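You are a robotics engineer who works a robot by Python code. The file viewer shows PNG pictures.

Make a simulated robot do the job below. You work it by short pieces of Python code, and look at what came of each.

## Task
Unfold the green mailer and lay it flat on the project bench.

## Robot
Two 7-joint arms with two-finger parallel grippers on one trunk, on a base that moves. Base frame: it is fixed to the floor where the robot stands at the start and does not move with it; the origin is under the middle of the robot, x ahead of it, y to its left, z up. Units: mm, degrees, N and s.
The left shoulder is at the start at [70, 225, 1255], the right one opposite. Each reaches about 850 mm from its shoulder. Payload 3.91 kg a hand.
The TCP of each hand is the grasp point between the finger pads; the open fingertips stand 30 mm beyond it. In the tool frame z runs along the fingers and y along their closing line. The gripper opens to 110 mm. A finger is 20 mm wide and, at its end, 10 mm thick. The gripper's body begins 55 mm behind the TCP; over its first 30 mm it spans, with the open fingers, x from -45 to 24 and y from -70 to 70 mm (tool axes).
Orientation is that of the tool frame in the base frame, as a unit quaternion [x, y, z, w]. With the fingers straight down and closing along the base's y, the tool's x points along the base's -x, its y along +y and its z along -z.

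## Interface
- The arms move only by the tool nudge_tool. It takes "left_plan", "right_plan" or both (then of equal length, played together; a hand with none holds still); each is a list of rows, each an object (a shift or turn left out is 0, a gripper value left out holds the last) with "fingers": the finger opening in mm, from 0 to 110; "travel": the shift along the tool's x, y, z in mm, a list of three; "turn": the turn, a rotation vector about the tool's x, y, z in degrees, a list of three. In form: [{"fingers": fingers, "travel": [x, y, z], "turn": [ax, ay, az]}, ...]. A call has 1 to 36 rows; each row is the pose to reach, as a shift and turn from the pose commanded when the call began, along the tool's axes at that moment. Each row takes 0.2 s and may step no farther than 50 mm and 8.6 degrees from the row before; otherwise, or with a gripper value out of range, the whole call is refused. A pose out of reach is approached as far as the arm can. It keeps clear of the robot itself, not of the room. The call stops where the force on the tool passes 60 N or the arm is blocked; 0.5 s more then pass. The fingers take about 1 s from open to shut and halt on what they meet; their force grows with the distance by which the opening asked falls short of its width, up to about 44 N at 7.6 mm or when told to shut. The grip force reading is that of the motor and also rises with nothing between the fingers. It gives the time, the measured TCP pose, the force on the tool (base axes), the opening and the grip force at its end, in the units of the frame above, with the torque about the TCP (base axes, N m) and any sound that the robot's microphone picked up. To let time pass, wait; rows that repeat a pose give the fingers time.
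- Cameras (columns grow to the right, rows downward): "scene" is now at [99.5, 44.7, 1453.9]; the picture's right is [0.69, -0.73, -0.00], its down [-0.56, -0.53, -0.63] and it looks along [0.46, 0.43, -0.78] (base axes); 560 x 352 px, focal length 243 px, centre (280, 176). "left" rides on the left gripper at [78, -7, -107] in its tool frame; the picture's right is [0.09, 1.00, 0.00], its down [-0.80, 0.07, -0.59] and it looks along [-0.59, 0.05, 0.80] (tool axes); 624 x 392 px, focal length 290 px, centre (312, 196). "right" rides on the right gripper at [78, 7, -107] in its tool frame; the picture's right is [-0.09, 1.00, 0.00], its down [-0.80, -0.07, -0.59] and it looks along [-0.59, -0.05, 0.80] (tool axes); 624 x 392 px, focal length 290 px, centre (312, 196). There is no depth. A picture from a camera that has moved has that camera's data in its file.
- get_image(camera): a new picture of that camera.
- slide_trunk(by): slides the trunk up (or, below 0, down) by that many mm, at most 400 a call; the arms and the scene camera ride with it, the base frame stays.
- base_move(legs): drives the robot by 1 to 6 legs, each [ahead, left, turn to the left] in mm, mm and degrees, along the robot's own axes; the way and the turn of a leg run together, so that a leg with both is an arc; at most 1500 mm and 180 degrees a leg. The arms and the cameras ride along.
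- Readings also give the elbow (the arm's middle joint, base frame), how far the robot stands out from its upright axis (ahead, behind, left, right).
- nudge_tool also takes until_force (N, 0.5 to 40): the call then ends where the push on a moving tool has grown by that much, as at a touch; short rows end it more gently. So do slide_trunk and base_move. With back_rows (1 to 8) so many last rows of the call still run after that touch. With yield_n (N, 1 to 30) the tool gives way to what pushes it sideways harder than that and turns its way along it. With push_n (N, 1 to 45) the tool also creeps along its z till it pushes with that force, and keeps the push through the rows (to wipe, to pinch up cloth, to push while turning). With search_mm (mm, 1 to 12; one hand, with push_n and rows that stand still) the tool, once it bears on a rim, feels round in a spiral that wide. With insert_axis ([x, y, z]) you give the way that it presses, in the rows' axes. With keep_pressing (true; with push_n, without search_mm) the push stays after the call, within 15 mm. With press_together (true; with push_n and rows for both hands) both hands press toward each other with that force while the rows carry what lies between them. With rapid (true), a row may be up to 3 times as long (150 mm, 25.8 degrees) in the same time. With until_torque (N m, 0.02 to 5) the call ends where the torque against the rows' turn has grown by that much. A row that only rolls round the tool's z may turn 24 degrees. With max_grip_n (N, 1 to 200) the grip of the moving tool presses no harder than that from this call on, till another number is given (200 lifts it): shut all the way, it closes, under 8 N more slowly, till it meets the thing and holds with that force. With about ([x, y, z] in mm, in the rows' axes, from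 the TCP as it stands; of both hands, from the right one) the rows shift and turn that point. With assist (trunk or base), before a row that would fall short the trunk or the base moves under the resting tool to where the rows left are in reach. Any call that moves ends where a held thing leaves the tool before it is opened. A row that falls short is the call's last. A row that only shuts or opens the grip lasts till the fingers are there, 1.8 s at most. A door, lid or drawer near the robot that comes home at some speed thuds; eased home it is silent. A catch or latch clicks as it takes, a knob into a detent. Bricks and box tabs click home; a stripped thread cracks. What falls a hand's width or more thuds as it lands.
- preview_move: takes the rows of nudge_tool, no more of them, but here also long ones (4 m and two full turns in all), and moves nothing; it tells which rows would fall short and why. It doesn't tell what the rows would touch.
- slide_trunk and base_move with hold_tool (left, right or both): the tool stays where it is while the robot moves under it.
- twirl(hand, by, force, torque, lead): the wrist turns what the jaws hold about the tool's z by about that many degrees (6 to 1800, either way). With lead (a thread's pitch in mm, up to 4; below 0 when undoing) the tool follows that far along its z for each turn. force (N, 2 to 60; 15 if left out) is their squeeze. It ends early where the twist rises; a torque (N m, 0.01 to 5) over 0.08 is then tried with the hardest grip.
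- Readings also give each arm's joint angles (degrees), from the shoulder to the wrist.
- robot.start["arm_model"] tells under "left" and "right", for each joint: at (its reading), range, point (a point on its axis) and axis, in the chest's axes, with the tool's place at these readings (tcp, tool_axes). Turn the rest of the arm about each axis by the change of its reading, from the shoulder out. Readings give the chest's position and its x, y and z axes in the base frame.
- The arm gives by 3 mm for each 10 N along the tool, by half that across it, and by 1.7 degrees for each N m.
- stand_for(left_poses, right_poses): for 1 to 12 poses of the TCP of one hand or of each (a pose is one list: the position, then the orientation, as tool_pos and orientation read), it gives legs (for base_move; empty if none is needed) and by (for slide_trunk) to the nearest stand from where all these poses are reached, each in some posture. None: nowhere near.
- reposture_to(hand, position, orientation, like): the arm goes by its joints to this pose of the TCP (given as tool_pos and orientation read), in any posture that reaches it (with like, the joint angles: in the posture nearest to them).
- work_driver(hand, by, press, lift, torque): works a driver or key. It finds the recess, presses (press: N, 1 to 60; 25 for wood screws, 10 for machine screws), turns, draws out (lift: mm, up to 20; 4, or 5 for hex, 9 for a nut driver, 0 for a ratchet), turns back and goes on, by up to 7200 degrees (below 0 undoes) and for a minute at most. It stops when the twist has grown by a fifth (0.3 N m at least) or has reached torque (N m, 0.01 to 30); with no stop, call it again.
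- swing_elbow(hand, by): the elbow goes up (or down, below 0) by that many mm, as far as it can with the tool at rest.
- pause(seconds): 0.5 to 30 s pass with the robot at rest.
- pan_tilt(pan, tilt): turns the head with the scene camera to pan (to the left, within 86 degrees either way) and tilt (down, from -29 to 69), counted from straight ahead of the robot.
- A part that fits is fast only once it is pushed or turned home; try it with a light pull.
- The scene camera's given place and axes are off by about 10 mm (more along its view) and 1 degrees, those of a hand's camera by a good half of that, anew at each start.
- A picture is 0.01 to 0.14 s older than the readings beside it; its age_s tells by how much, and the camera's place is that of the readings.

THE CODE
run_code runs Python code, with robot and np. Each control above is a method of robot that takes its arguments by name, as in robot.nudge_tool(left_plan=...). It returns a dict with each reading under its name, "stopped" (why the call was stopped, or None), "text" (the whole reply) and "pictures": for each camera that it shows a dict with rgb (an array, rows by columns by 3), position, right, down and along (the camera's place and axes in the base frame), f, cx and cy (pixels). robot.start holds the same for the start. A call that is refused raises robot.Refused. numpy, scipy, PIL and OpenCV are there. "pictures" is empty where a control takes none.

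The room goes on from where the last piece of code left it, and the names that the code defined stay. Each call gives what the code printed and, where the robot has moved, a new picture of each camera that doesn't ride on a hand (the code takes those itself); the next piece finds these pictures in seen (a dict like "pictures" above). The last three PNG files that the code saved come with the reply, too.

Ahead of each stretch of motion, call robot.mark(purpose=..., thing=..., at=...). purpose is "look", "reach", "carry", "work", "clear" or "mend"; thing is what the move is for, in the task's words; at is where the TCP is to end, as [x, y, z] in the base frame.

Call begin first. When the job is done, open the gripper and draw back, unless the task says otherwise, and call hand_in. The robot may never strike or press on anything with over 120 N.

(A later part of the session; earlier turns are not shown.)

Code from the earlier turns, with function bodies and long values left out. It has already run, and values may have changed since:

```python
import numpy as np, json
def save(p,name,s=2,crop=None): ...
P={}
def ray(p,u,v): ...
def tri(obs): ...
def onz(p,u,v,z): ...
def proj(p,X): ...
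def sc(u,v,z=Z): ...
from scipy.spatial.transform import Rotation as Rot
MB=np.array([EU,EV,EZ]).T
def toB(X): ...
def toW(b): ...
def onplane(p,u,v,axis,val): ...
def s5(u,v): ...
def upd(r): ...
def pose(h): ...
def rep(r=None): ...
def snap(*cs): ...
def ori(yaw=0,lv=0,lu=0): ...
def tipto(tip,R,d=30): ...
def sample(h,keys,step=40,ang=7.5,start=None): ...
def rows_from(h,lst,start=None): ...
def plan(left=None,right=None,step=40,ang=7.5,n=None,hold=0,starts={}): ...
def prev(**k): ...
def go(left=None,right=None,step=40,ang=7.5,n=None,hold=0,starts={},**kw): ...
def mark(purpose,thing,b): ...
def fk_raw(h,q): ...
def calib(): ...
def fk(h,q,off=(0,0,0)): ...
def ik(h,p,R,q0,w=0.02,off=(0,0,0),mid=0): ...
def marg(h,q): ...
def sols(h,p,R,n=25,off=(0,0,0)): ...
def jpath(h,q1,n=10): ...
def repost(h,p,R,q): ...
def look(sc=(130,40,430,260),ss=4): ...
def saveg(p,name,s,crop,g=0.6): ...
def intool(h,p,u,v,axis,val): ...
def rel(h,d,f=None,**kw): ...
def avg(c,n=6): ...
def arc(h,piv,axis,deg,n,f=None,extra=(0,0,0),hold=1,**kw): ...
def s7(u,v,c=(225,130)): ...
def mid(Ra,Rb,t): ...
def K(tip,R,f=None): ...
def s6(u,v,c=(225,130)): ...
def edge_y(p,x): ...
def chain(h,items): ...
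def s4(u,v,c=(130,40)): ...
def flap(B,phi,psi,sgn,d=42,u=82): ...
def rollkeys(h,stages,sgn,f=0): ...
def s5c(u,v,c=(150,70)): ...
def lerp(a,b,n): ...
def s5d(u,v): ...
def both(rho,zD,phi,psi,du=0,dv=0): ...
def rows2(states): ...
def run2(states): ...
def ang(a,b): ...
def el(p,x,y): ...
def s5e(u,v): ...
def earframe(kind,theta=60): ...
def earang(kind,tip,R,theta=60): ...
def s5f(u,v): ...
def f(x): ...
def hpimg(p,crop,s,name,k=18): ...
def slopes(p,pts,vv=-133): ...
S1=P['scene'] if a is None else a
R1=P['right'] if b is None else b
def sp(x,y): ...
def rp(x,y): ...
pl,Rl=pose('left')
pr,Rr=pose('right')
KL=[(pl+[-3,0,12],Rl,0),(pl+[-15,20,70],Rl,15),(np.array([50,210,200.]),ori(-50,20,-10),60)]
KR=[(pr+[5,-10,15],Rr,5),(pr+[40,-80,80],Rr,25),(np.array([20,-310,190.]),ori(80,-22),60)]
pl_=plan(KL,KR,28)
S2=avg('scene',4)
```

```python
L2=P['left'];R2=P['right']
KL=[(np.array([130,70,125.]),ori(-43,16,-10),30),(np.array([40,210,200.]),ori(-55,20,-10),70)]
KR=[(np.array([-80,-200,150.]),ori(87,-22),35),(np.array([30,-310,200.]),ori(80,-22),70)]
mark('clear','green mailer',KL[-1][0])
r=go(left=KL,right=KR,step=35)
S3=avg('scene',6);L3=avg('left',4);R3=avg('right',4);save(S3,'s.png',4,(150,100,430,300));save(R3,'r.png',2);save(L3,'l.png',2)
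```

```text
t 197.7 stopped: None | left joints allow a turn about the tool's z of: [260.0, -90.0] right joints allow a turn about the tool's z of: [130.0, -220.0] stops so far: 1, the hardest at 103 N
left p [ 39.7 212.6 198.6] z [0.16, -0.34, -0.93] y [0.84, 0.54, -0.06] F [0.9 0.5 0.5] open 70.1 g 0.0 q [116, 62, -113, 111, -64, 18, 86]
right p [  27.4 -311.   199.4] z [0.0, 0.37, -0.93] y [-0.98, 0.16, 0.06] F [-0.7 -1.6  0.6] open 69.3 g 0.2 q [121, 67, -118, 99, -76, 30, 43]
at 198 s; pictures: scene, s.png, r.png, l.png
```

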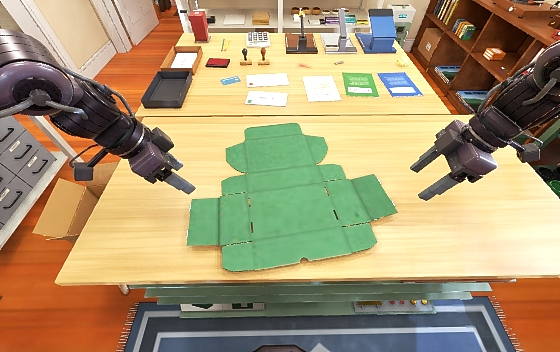

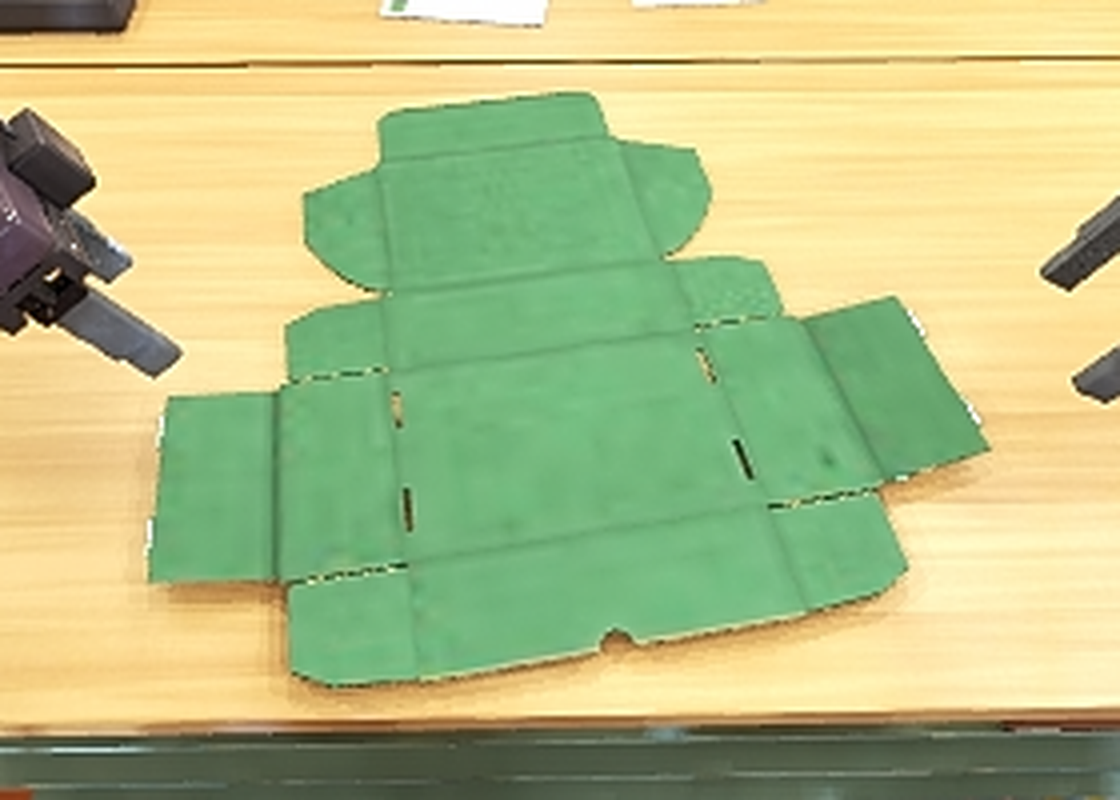

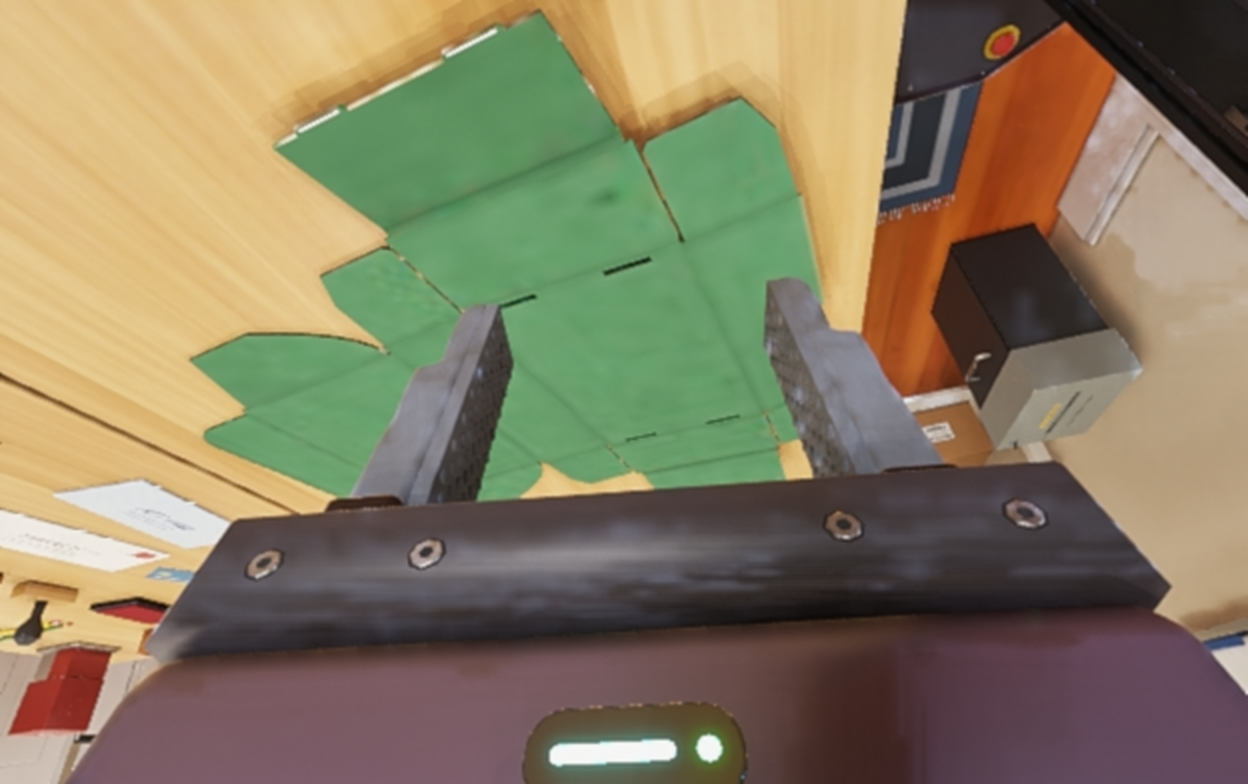

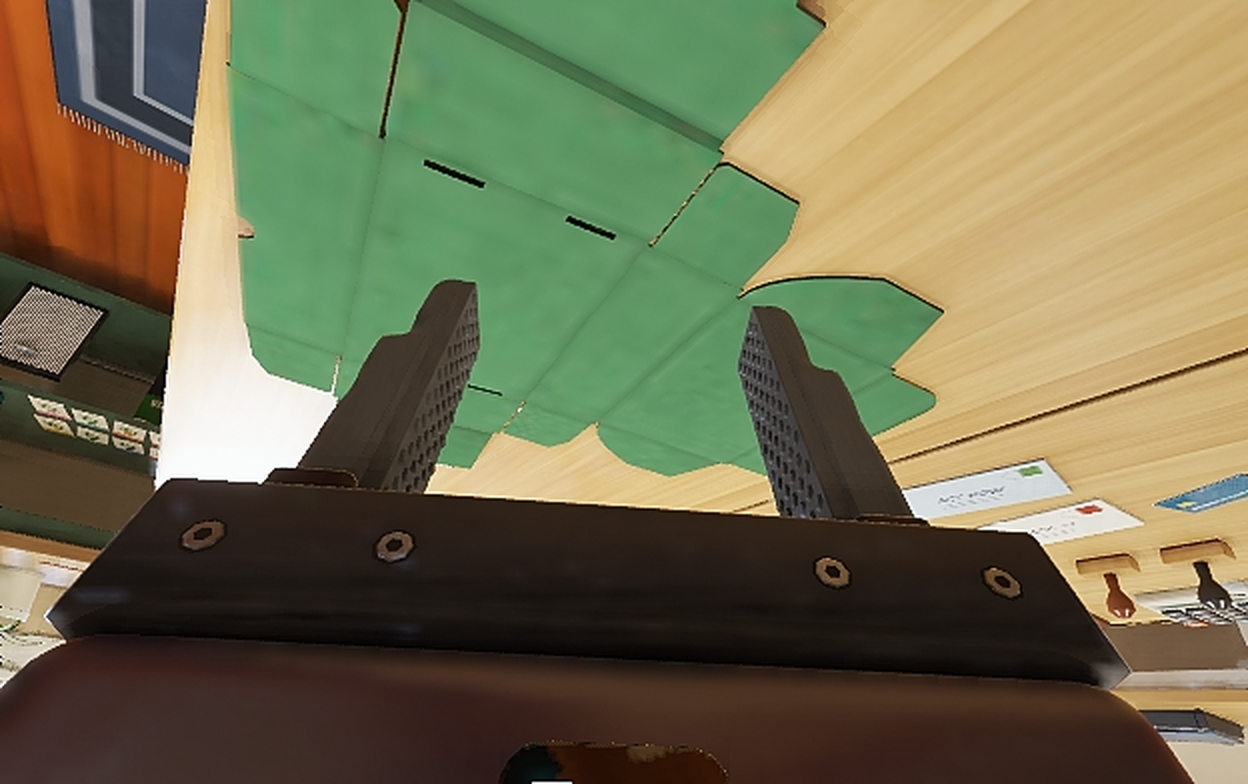

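```python
save(S3,'s.png',6,(180,115,410,280));save(R3,'r.png',4,(80,0,440,260));save(L3,'l.png',4,(100,0,490,260))
```

```text
at 198 s; pictures: s.png, r.png, l.png
```

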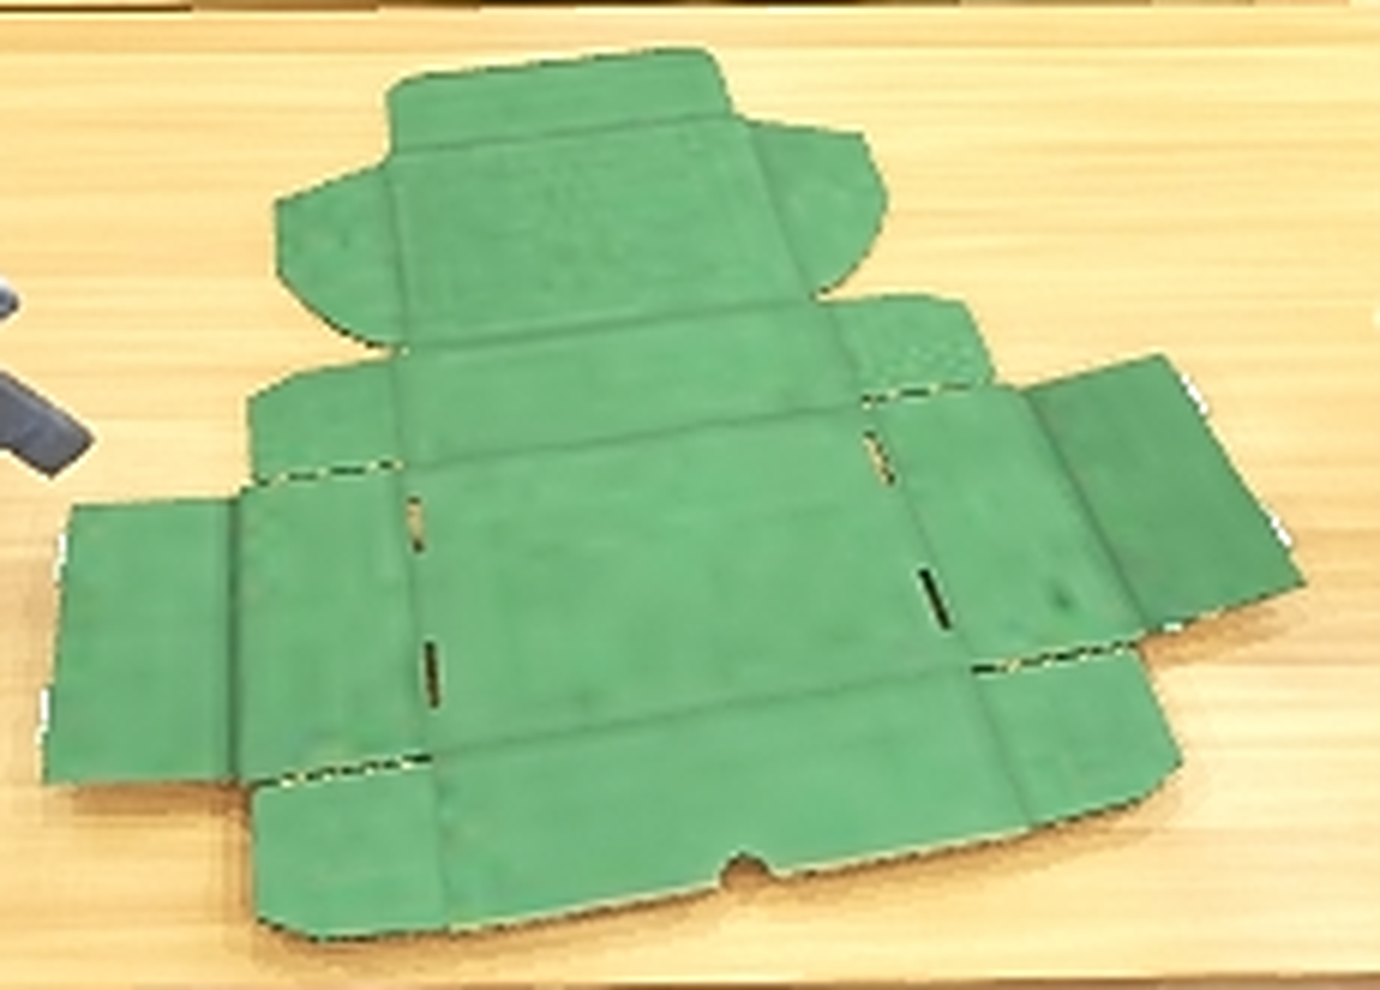

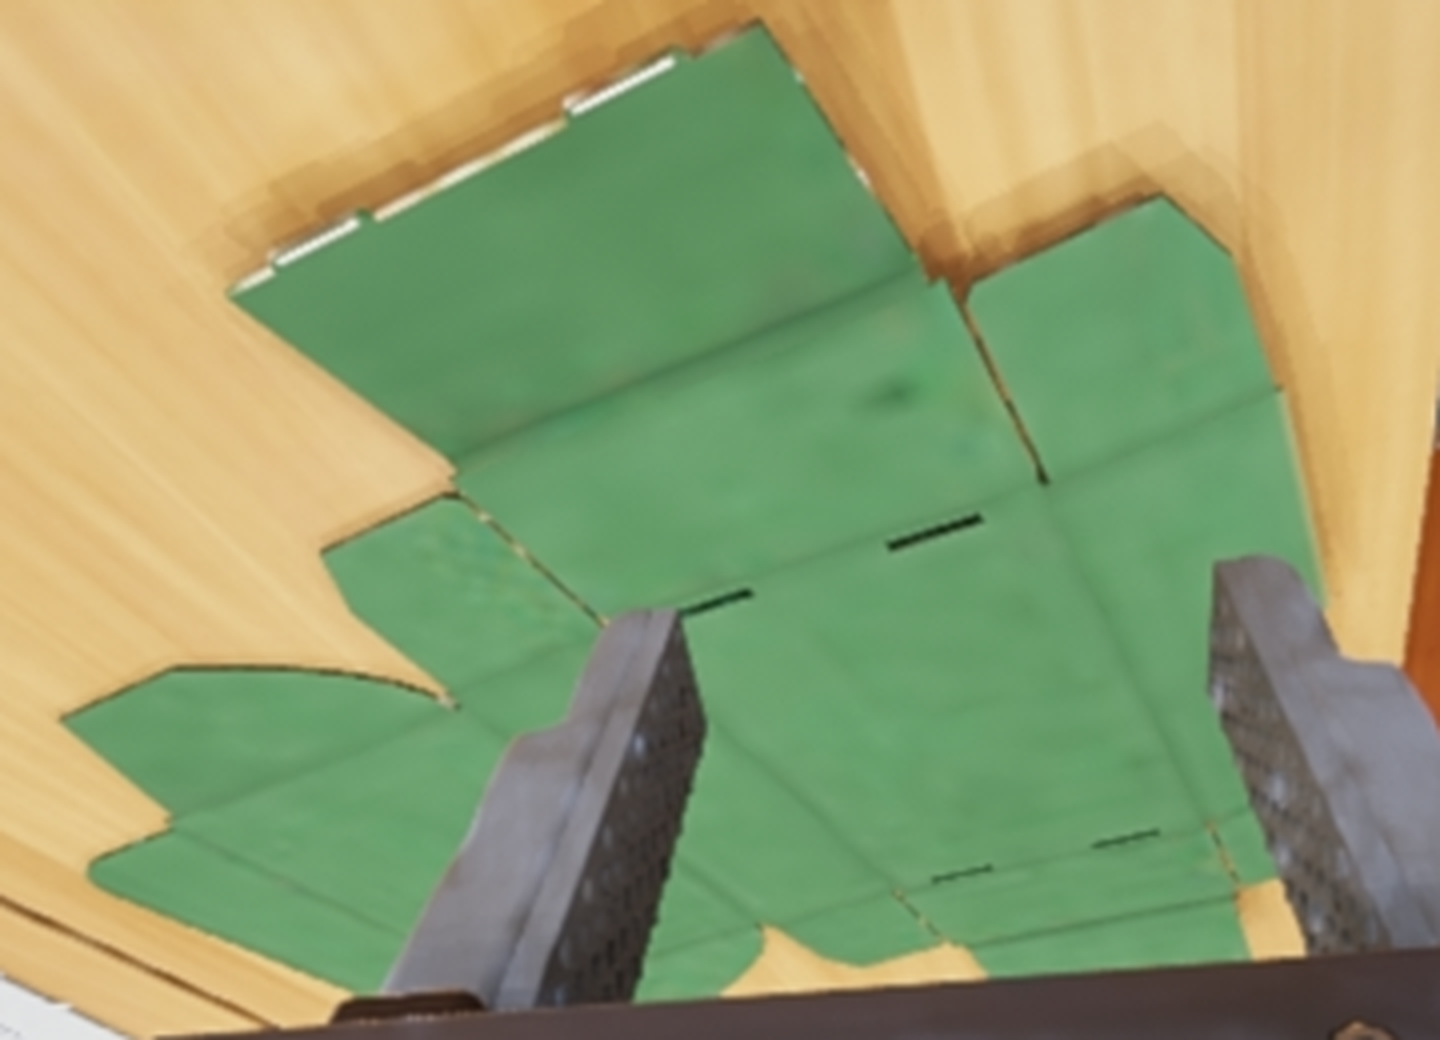

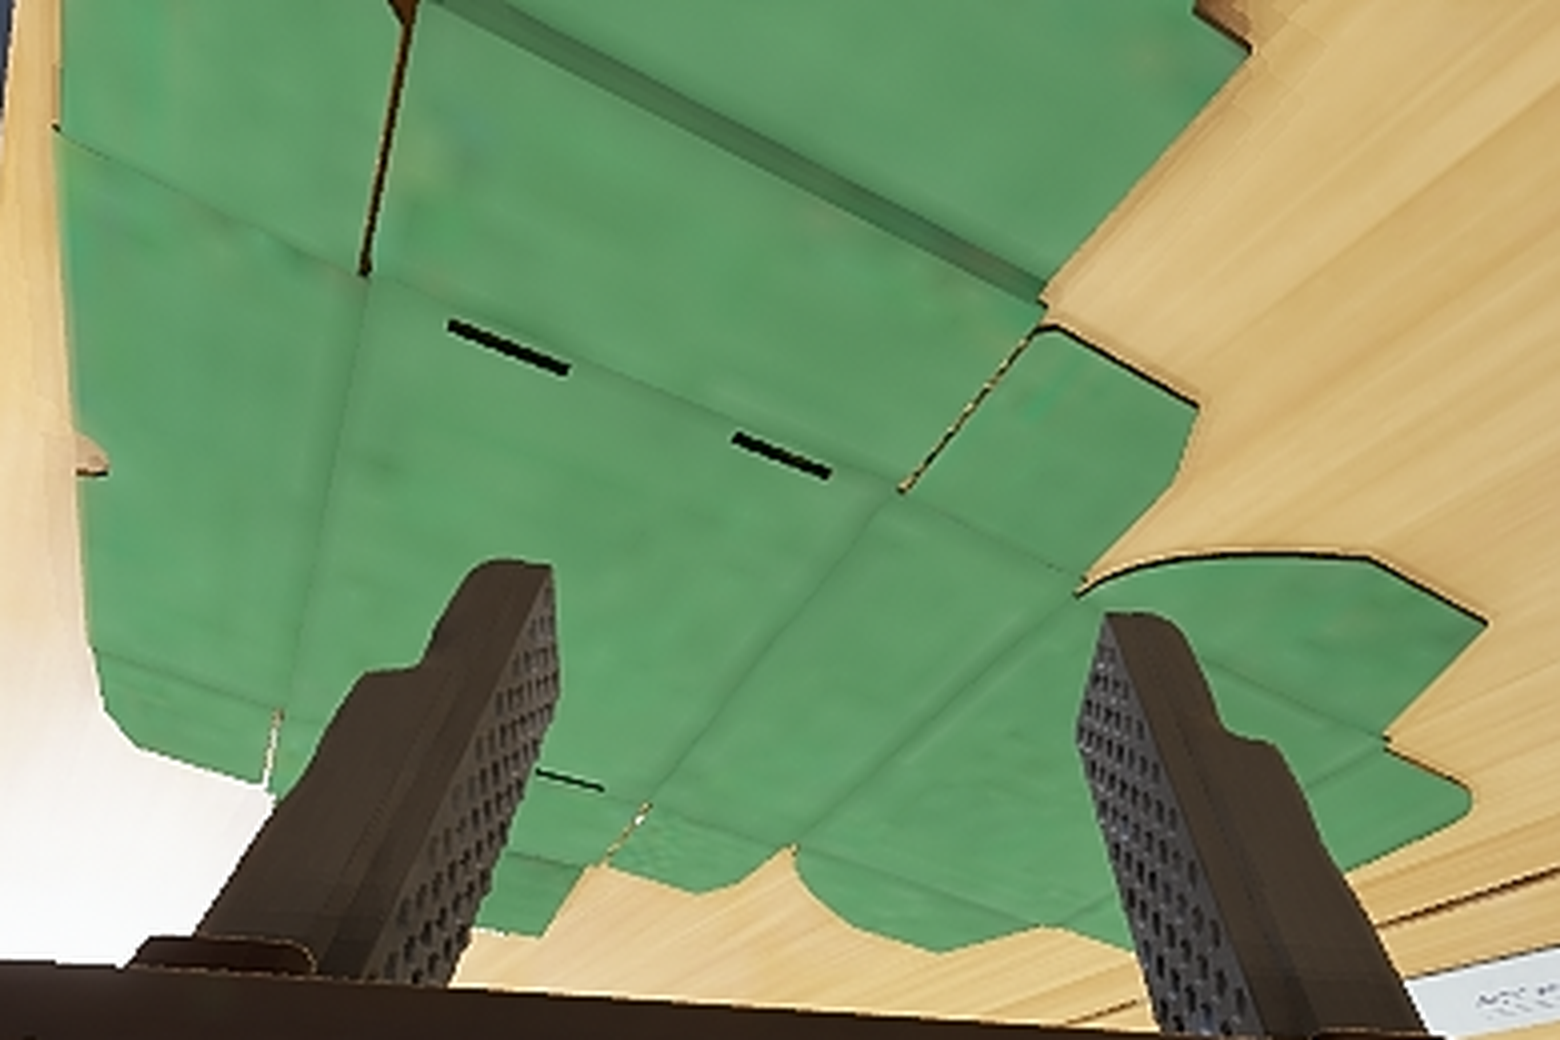

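```python
from scipy.optimize import least_squares
s_=lambda x,y:('S',180+x/6-.5,115+y/6-.5); r_=lambda x,y:('R',80+x/4-.5,y/4-.5); l_=lambda x,y:('L',100+x/4-.5,y/4-.5)
OB={
'R inner back':[s_(1162,353),r_(229,294),l_(541,937)],
'R inner front':[s_(1306,584),r_(762,24)],
'R fold back':[s_(1024,390),r_(455,470),l_(586,866)],
'R fold front':[s_(1146,634),r_(922,268)],
'floor FR':[s_(973,669),r_(1045,484),l_(280,710)],
'floor FL':[s_(431,758),r_(1212,825),l_(365,274)],
'floor BR':[s_(862,403),l_(650,804)],
'floor BL':[s_(402,465),r_(895,890),l_(902,491)],
'wall FR':[s_(1030,826),r_(1281,388),l_(93,648)],
'wall FL':[s_(447,930),l_(58,128)],
'ear FR tip':[s_(1183,764),r_(1163,197),l_(138,748)],
'ear FR tip2':[s_(1135,801),r_(1231,255),l_(104,709)],
'ear FR rear':[s_(1138,652),r_(968,290),l_(263,783)],
'ear BR tip':[s_(965,302),r_(322,552),l_(703,893)],
'ear BL tip':[s_(248,399),l_(1197,407),r_(862,967)],
'lid hinge R':[s_(815,299),r_(457,707),l_(794,848)],
'lid hinge L':[s_(405,353),r_(765,926),l_(1078,596)],
'dust R':[s_(863,133),r_(62,718),l_(940,953)],
'dust L':[s_(276,203),l_(1487,624)],
'lid end R':[s_(738,118),r_(170,823),l_(1046,926)],
'lid end L':[s_(390,158),l_(1386,740)],
'L inner back':[s_(72,507),l_(1249,51)],
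'L fold back':[s_(232,497),l_(1045,292),r_(952,944)],
'slot RF f':[s_(946,628),r_(982,518)],
'slot RF b':[s_(924,570),r_(888,547)],
'slot LF f':[s_(433,706),r_(1160,832),l_(448,324)],
'slot LF b':[s_(430,644),r_(1095,846),l_(569,371)],
'slot LB f':[s_(418,550),r_(992,868),l_(733,437)],
'slot LB b':[s_(413,497),r_(932,880),l_(831,474)],
'slot RB b':[s_(870,432),l_(604,789)],
}
CM={'S':S3,'R':R3,'L':L3};names=list(OB)
def cam(k,x):
    p=CM[k];M=np.array([p['right'],p['down'],p['along']],float)
    M=M@Rot.from_rotvec(np.radians(x[3:6])).as_matrix().T
    return np.array(p['position'])+x[:3],M,p['f'],p['cx'],p['cy']
X0=np.array([tri([(CM[k],x,y) for k,x,y in OB[n]])[0] for n in names])
def res(x):
    C={k:cam(k,x[6*i:6*i+6]) for i,k in enumerate('SRL')};X=x[18:].reshape(-1,3);o=[]
    for n,Xw in zip(names,X):
        for k,a,b in OB[n]:
            c,M,f,cx,cy=C[k];q=M@(Xw-c);o+=[(f*q[0]/q[2]+cx-a)/.5,(f*q[1]/q[2]+cy-b)/.5]
    sg=np.array([7]*3+[.7]*3+([3]*3+[.5]*3)*2)
    return np.r_[o,x[:18]/sg]
sol=least_squares(res,np.r_[np.zeros(18),X0.ravel()],loss='soft_l1')
print('rms',np.sqrt(np.mean(sol.fun**2)),sol.x[:18].round(1))
XB={n:toB(q) for n,q in zip(names,sol.x[18:].reshape(-1,3))}
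ref=np.array([XB[n] for n in ('dust R','dust L','lid end R','lid end L','ear BR tip','ear BL tip')])
for n in names: print('%-14s'%n,XB[n].round(1))
```

```text
rms 0.6426820527889855 [11.7 -0.5 -8.9  0.1  0.1 -0.5  0.1 -0.7  0.9 -0.3 -0.  -0.3 -1.3  0.8
  0.2  0.3 -0.   0.4]
R inner back   [ 186.7 -292.9   10.6]
R inner front  [  43.3 -316.4   22.6]
R fold back    [ 176.1 -220.2   -2.5]
R fold front   [  28.  -246.1    6.8]
floor FR       [  10.1 -165.9    8. ]
floor FL       [-28.4  68.1   8.1]
floor BR       [ 168.7 -138.5   -4. ]
floor BL       [131.4  93.8  -5. ]
wall FR        [ -60.5 -177.8    6.7]
wall FL        [-99.1  56.5   6.3]
ear FR tip     [ -32.5 -246.8    7.7]
ear FR tip2    [ -48.7 -224.5    6. ]
ear FR rear    [  18.4 -237.6    8. ]
ear BR tip     [ 235.7 -202.1   -5. ]
ear BL tip     [173.5 175.4  -4.5]
lid hinge R    [ 240.2 -121.1   -2.4]
lid hinge L    [205.   99.2  -2.5]
dust R         [ 372.1 -163.4   -3.8]
dust L         [318.7 181.3  -4.9]
lid end R      [388.9 -94.4  -3. ]
lid end L      [359.4 119.4  -6.8]
L inner back   [ 99.9 245.9   8. ]
L fold back    [115.5 172.7  -5.9]
slot RF f      [  31.7 -157.8    7. ]
slot RF b      [  63.6 -153.1    4.5]
slot LF f      [-5.3 67.5  7.3]
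slot LF b      [27.2 72.6  4.3]
slot LB f      [77.3 80.8  0.6]
slot LB b      [109.5  86.2  -2.5]
slot RB b      [ 145.7 -139.3   -1.8]
at 198 s; pictures: none, as the robot has not moved
```

```python
L3=avg('left',8);R3=avg('right',8)
save(L3,'l.png',14,(320,45,390,100));save(R3,'r.png',14,(275,45,345,100));save(R3,'r2.png',14,(165,95,235,145))
print(toB(L3['position']),toB(R3['position']))
```

```text
[-21.3 306.5 269.3] [   6.7 -420.   271. ]
at 198 s; pictures: l.png, r.png, r2.png
```

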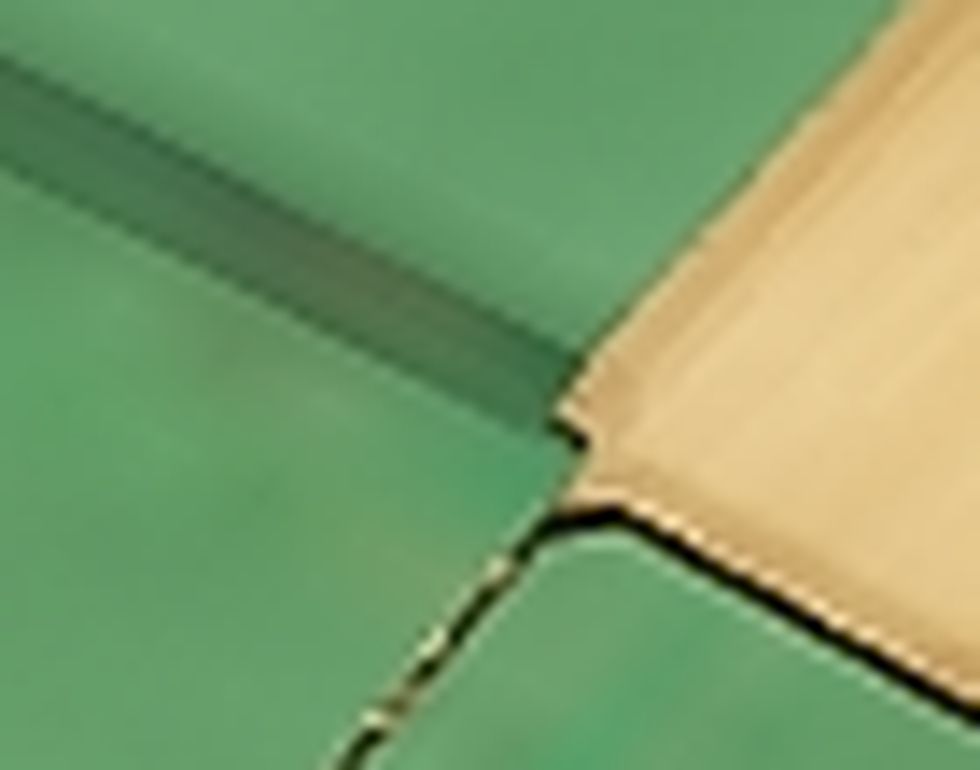

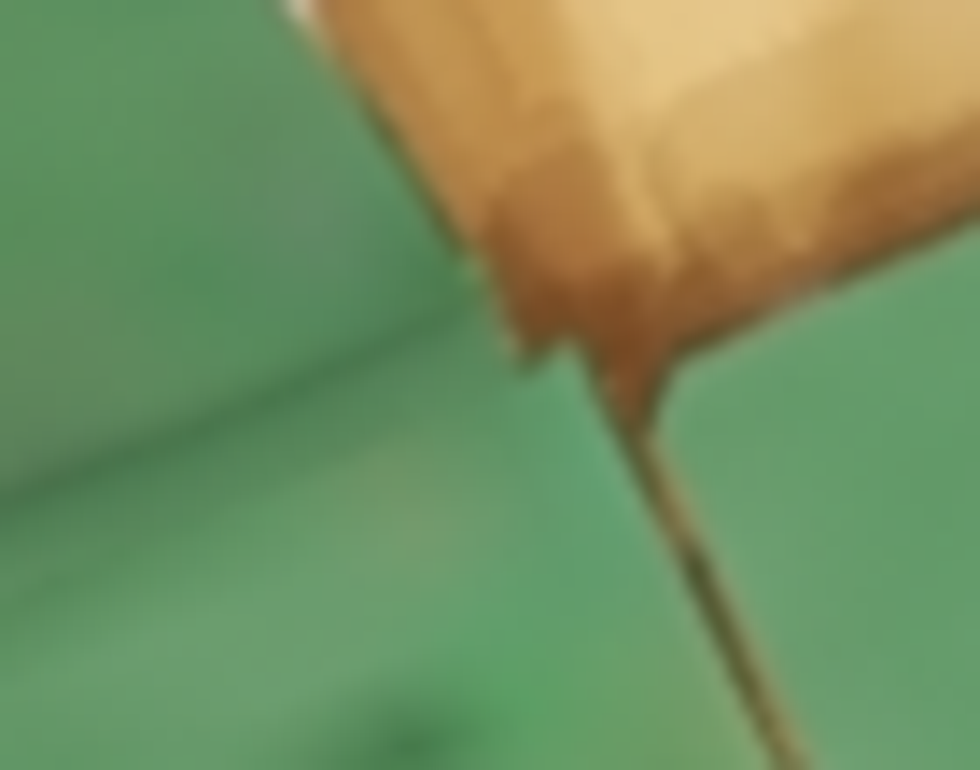

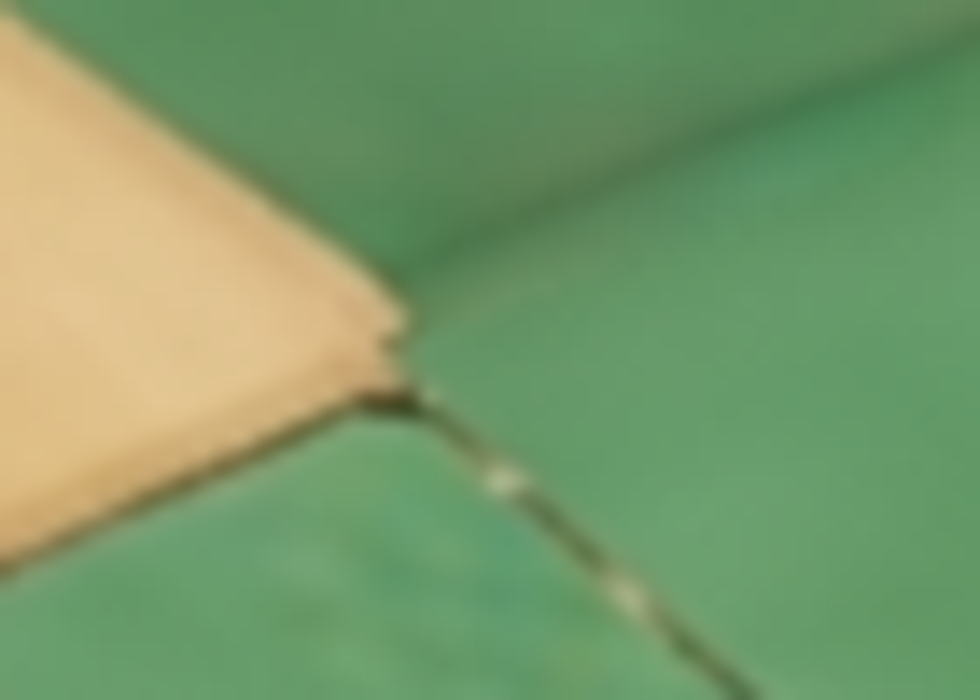

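```python
from scipy.ndimage import map_coordinates
Cs={k:cam(k,sol.x[6*i:6*i+6]) for i,k in enumerate('SRL')}
def pj(k,Xb):
    c,M,f,cx,cy=Cs[k];W=np.array([toW(x) for x in np.atleast_2d(Xb)]);q=(W-c)@M.T
    return np.c_[f*q[:,0]/q[:,2]+cx,f*q[:,1]/q[:,2]+cy]
# floor frame
eu=(XB['floor BL']-XB['floor FL']+XB['floor BR']-XB['floor FR']);eu/=np.linalg.norm(eu)
ev=(XB['floor BL']-XB['floor BR']+XB['floor FL']-XB['floor FR']);ev-=eu*(ev@eu);ev/=np.linalg.norm(ev);ez=np.cross(eu,ev)
o=np.mean([XB[n] for n in('floor BL','floor BR','floor FL','floor FR')],0);FM=np.array([eu,ev,ez])
for n in names: print('%-14s'%n,(FM@(XB[n]-o)).round(1))
for k in 'SRL': print(k,(FM@(toB(Cs[k][0])-o)).round(0))
import matplotlib;matplotlib.use('Agg');import matplotlib.pyplot as plt
IM={'S':S3,'R':R3,'L':L3}
fig,ax=plt.subplots(3,2,figsize=(14,11))
for i,k in enumerate('SRL'):
  for j,sg in enumerate((1,-1)):
    vs=np.arange(165,235,.25)*sg;out=[]
    for v in vs:
        q=pj(k,[o+eu*u+ev*v for u in np.arange(-10,62,2)])
        out.append(map_coordinates(IM[k]['rgb'][...,1].astype(float),[q[:,1],q[:,0]],order=1).mean())
    ax[i,j].plot(vs*sg,out);ax[i,j].set_title(k+(' left' if sg>0 else ' right'));ax[i,j].grid()
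plt.savefig('p.png',dpi=80)
```

```text
R inner back   [  71.4 -272.9   14. ]
R inner front  [ -74.4 -272.4   14.7]
R fold back    [  73.9 -199.4    1.2]
R fold front   [ -76.7 -200.6   -1.2]
floor FR       [ -81.2 -118.6   -0.2]
floor FL       [-80.7 118.6   0.2]
floor BR       [  80.2 -117.6    0.2]
floor BL       [ 81.7 117.6  -0.2]
wall FR        [-152.5 -118.7   -7.1]
wall FL        [-152.   118.8   -7. ]
ear FR tip     [-136.3 -191.3   -4.9]
ear FR tip2    [-148.5 -166.6   -7.5]
ear FR rear    [ -84.8 -190.6   -0.6]
ear BR tip     [ 135.7 -191.4    3.5]
ear BL tip     [136.4 191.2   4.6]
lid hinge R    [ 153.2 -112.2    7.6]
lid hinge L    [154.7 110.8   7.9]
dust R         [ 276.1 -175.7   15.6]
dust L         [280.2 173.1  15.4]
lid end R      [ 303.8 -110.4   18.7]
lid end L      [310.2 105.4  15.7]
L inner back   [ 74.7 272.8  12.5]
L fold back    [ 79.  198.1  -1.2]
slot RF f      [ -58.5 -114.1    0.6]
slot RF b      [ -26.2 -114.7    0.5]
slot LF f      [-58.  114.2   1.2]
slot LF b      [-25.  113.9   0.7]
slot LB f      [ 25.9 113.7   1.1]
slot LB b      [ 58.7 113.8   0.5]
slot RB b      [  57.2 -114.6    0.7]
S [-398.   91.  551.]
R [-147. -370.  259.]
L [-56. 353. 265.]
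Traceback (most recent call last):
  File "code101", line 12, in <module>
    import matplotlib;matplotlib.use('Agg');import matplotlib.pyplot as plt
    ^^^^^^^^^^^^^^^^^
ModuleNotFoundError: No module named 'matplotlib'
at 198 s; pictures: none, as the robot has not moved
```

```python
IM={'S':S3,'R':R3,'L':L3}
PR={}
for k in 'SRL':
  for sg in (1,-1):
    vs=np.arange(180,216,1.);out=[]
    us=np.arange(-10,62,2) if not(k=='L' and sg<0) else np.arange(25,62,2)
    for v in vs:
        q=pj(k,[o+eu*u+ev*v*sg for u in us])
        out.append(map_coordinates(IM[k]['rgb'][...,1].astype(float),[q[:,1],q[:,0]],order=1).mean())
    PR[k,sg]=np.array(out)
print('v   '+' '.join('%s%s'%(k,'l' if s>0 else 'r')+' ' for k,s in PR))
for i,v in enumerate(vs): print(int(v),' '.join('%3d'%PR[k][i] for k in PR))
save(R3,'r.png',12,(300,205,410,250))
```

```text
v   Sl  Sr  Rl  Rr  Ll  Lr 
180 180 185 155 156 159 156
181 181 185 155 156 158 155
182 180 185 155 156 158 155
183 180 184 155 156 157 154
184 179 184 155 156 156 154
185 178 184 154 156 155 153
186 177 184 154 156 154 152
187 176 184 154 155 153 152
188 176 184 154 154 152 152
189 175 183 154 153 151 151
190 174 182 153 152 149 151
191 173 181 152 151 147 150
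192 172 179 152 150 146 149
193 169 178 150 148 146 149
194 165 176 149 146 130 148
195 160 173 147 144 114 148
196 152 171 145 142 116 148
197 143 169 143 140 116 147
198 134 166 141 137 114 146
199 132 162 138 134 111 144
200 130 157 136 130 109 141
201 130 152 135 125 108 137
202 142 148 134 122 129 133
203 154 146 134 123 139 129
204 162 148 134 127 145 126
205 166 151 136 131 148 126
206 169 155 137 134 151 126
207 172 158 139 135 154 128
208 175 160 141 137 157 130
209 178 162 143 138 157 132
210 179 163 145 139 158 134
211 180 164 147 140 158 135
212 180 164 149 140 158 136
213 180 165 151 141 158 136
214 179 166 152 142 158 137
215 179 166 153 142 158 137
at 198 s; pictures: r.png
```

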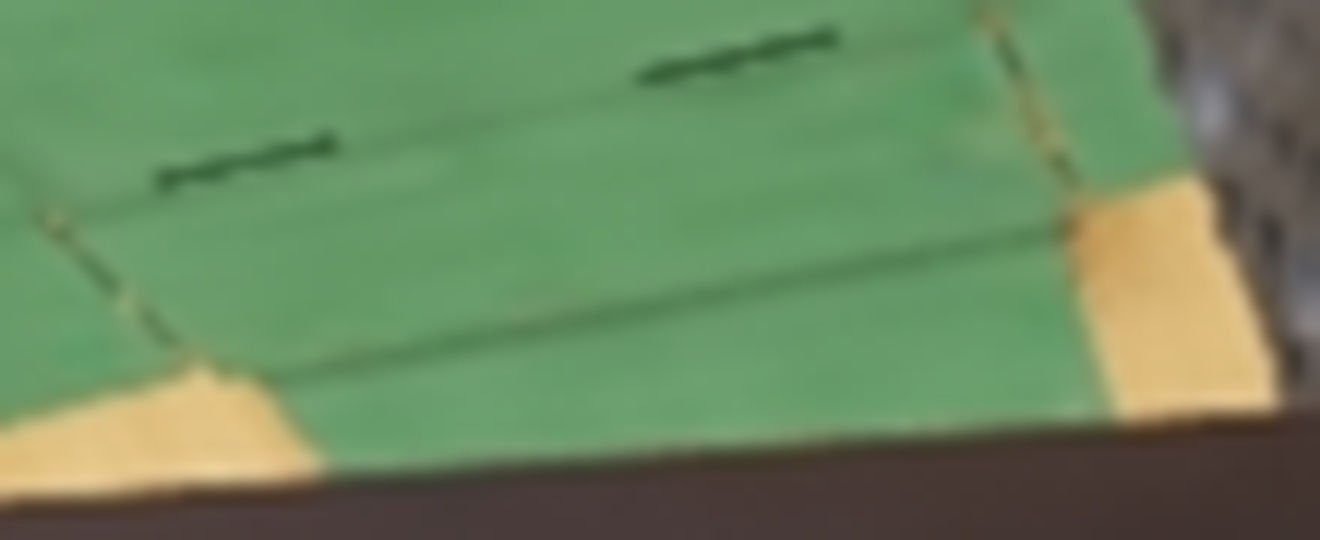

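```python
yawb=np.degrees(np.arctan2(eu[1],eu[0]));print(o,eu,ev,yawb)
Rz=lambda a:Rot.from_euler('z',a,degrees=True)
def BP(a,b,z): 
    q=o+eu*a+ev*b;return np.array([q[0],q[1],z])
RK=Rz(yawb)*ori(0,0,-6)
kk=[K(BP(15,203,45),RK,30),K(BP(15,203,-8),RK,30)]
print(kk[0][0]);prev(left=kk)
for x,y in [(57,283),(100,200),(135,117),(485,115),(200,283),(500,277),(300,116)]: print((x,y),onplane(S3,x,y,2,-6).round(0))
```

```text
[ 70.5 -35.7   1.7] [ 1.   0.2 -0.1] [-0.2  1.  -0. ] 9.474350667792763
[ 48.7 166.5  74.8]
every row is in reach
(57, 283) [-134.  521.   -6.]
(100, 200) [ 99. 531.  -6.]
(135, 117) [497. 581.  -6.]
(485, 115) [ 512. -824.   -6.]
(200, 283) [-134.  187.   -6.]
(500, 277) [-119. -521.   -6.]
(300, 116) [505. -79.  -6.]
at 198 s; pictures: scene
```

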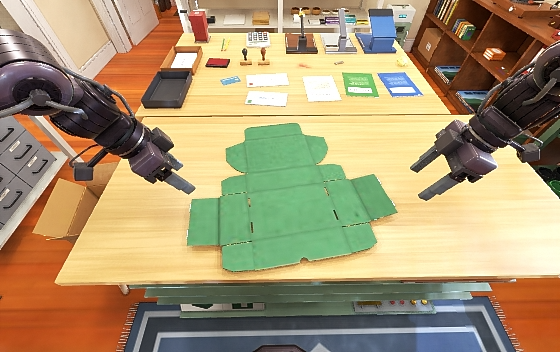

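```python
mark('reach','left side wall of the green mailer',kk[1][0])
r=go(left=[K(BP(5,210,95),mid(pose('left')[1],RK,.75),45),K(BP(12,203,30),RK,30)],step=30)
L4=avg('left',6);save(L4,'l.png',2)
hpimg(L4,(200,0,430,260),4,'h.png',8)
```

```text
t 200.4 stopped: None | left joints allow a turn about the tool's z of: [340.0, -10.0] stops so far: 1, the hardest at 103 N
left p [ 45.6 166.1  60.6] z [0.11, 0.02, -0.99] y [-0.17, 0.99, -0.0] F [ 0.1 -0.   0.4] open 29.6 g 0.1 q [99, 36, -116, 101, -67, -3, 163]
right p [  26.5 -311.   199. ] z [0.0, 0.37, -0.93] y [-0.98, 0.16, 0.06] F [-1.  -0.9 -0.5] open 69.3 g 0.0 q [121, 68, -118, 99, -76, 30, 43]
at 200 s; pictures: scene, l.png, h.png
```

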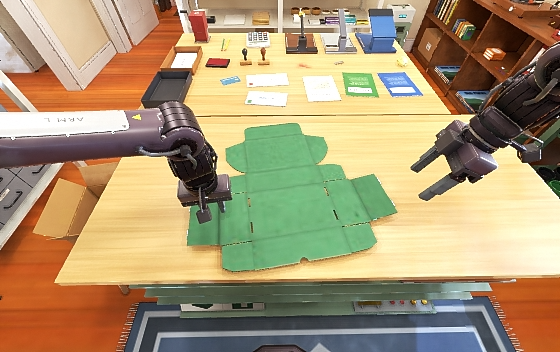

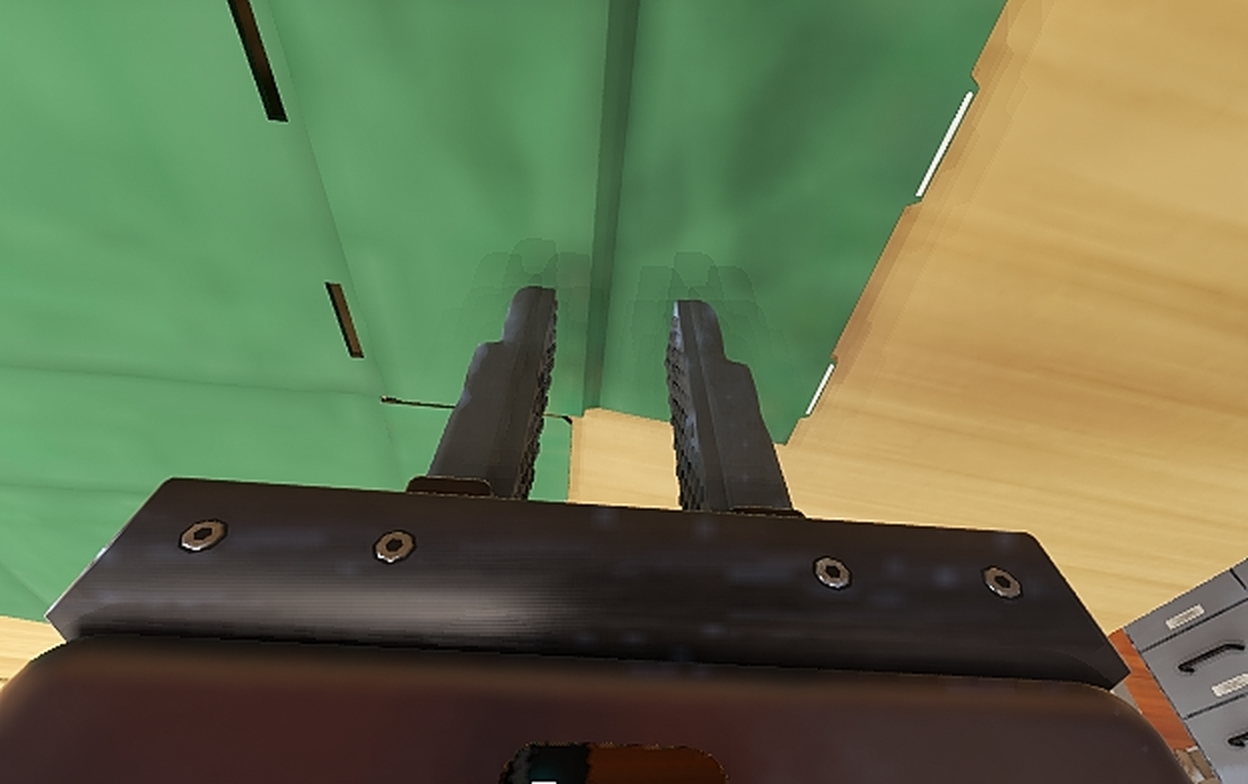

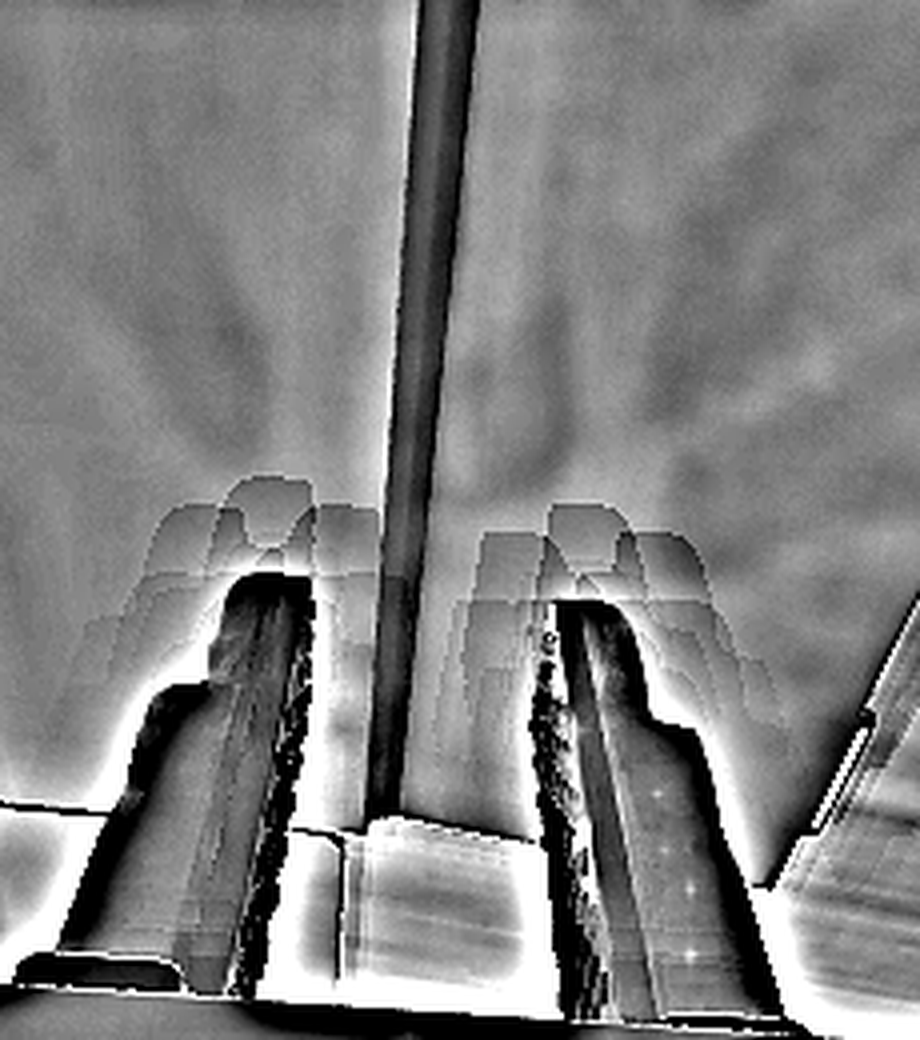

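```python
save(L4,'l.png',20,(274,190,336,222))
def toF(q): return FM@(q-o)
def onF(p,x,y,ax,val):
    oo,d=ray(p,x,y);a=toF(toB(oo));dd=FM@(MB.T@d);return a+dd*(val-a[ax])/dd[ax]
print('cam',toF(toB(L4['position'])))
g=L4['rgb'][...,1].astype(float)
for y in (5,30,60,90,120,170,195):
    row=g[y-1:y+2,280:335].mean(0);d=np.diff(row)
    i=np.argmin(d[5:45])+5;j=np.argmax(d[i:i+22])+i
    def c(i):
        w=np.abs(d[i-1:i+2]);return 280+i+.5+(w[2]-w[0])/w.sum()
    a,b=onF(L4,c(i)+.5,y+.5,2,0),onF(L4,c(j)+.5,y+.5,2,-1.5)
    print(y,round(c(i),2),round(c(j),2),a.round(1),b.round(1),round(b[1]-a[1],2),row[i-3].round(),row[i+3].round(),row[j+4].round())
```

```text
cam [-91.6 197.3 149.7]
5 303.76 318.76 [-53.8 194.4   0. ] [-54.  201.1  -1.5] 6.68 126.0 94.0 110.0
30 302.26 316.53 [-43.6 194.4   0. ] [-43.7 201.1  -1.5] 6.72 125.0 95.0 111.0
60 300.2 313.72 [-29.7 194.2   0. ] [-29.7 201.   -1.5] 6.84 127.0 99.0 113.0
90 298.28 310.35 [-13.6 194.1   0. ] [-13.4 200.7  -1.5] 6.6 136.0 108.0 113.0
120 296.21 307.41 [  5.4 193.9   0. ] [  5.7 200.5  -1.5] 6.66 133.0 103.0 112.0
170 292.66 302.52 [ 45.6 193.3   0. ] [ 46.3 200.2  -1.5] 6.85 114.0 91.0 115.0
195 291.22 299.64 [ 71.4 193.2   0. ] [ 72.3 199.6  -1.5] 6.4 134.0 108.0 130.0
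at 200 s; pictures: l.png
```

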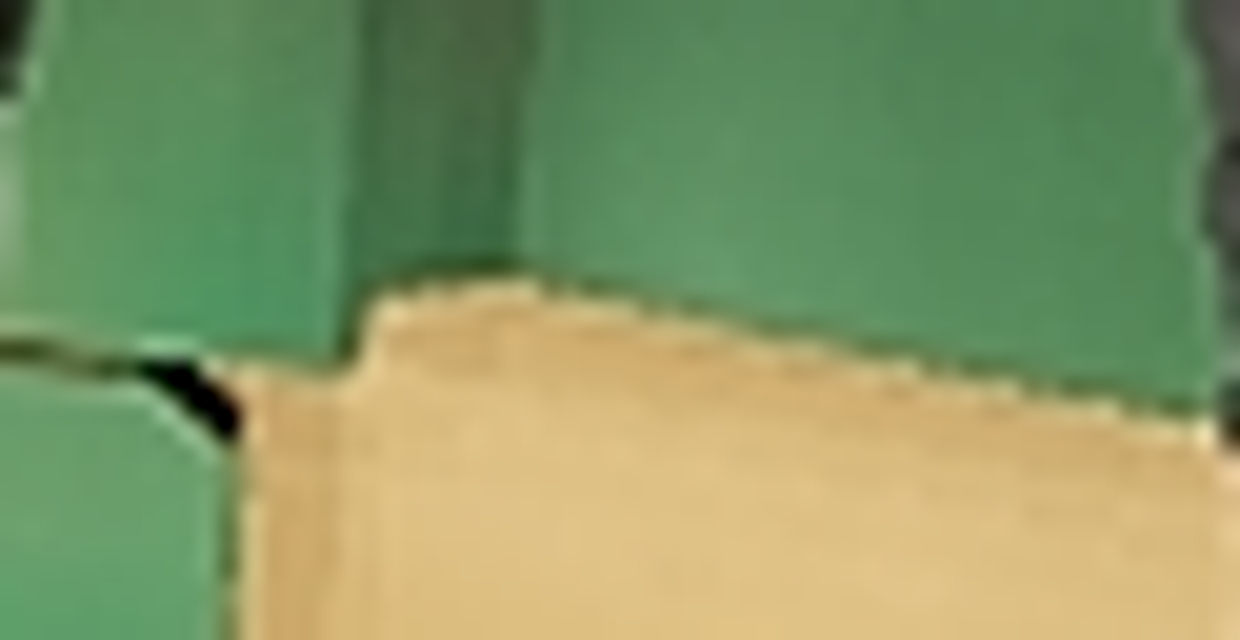

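```python
tgt=K(BP(15,205.5,-15),RK,30)
mark('work','left side wall of the green mailer',tgt[0]+[0,0,11])
r=go(left=[K(BP(15,205.5,8),RK,30),tgt],n=7,hold=1)
L5=avg('left',4);save(L5,'l.png',2);save(L5,'l2.png',12,(255,190,360,255))
```

```text
t 202.3 stopped: None | left joints allow a turn about the tool's z of: [340.0, -20.0] stops so far: 1, the hardest at 103 N
left p [ 48.1 167.1  27.2] z [0.1, 0.02, -0.99] y [-0.16, 0.99, -0.0] F [-3.7  2.6 26.6] open 29.6 g 0.1 q [95, 34, -117, 96, -63, -4, 160]
right p [  26.2 -310.7  199. ] z [0.0, 0.37, -0.93] y [-0.99, 0.16, 0.06] F [ 0.4 -0.5  0. ] open 69.3 g 0.1 q [122, 67, -121, 99, -75, 30, 44]
at 202 s; pictures: scene, l.png, l2.png
```

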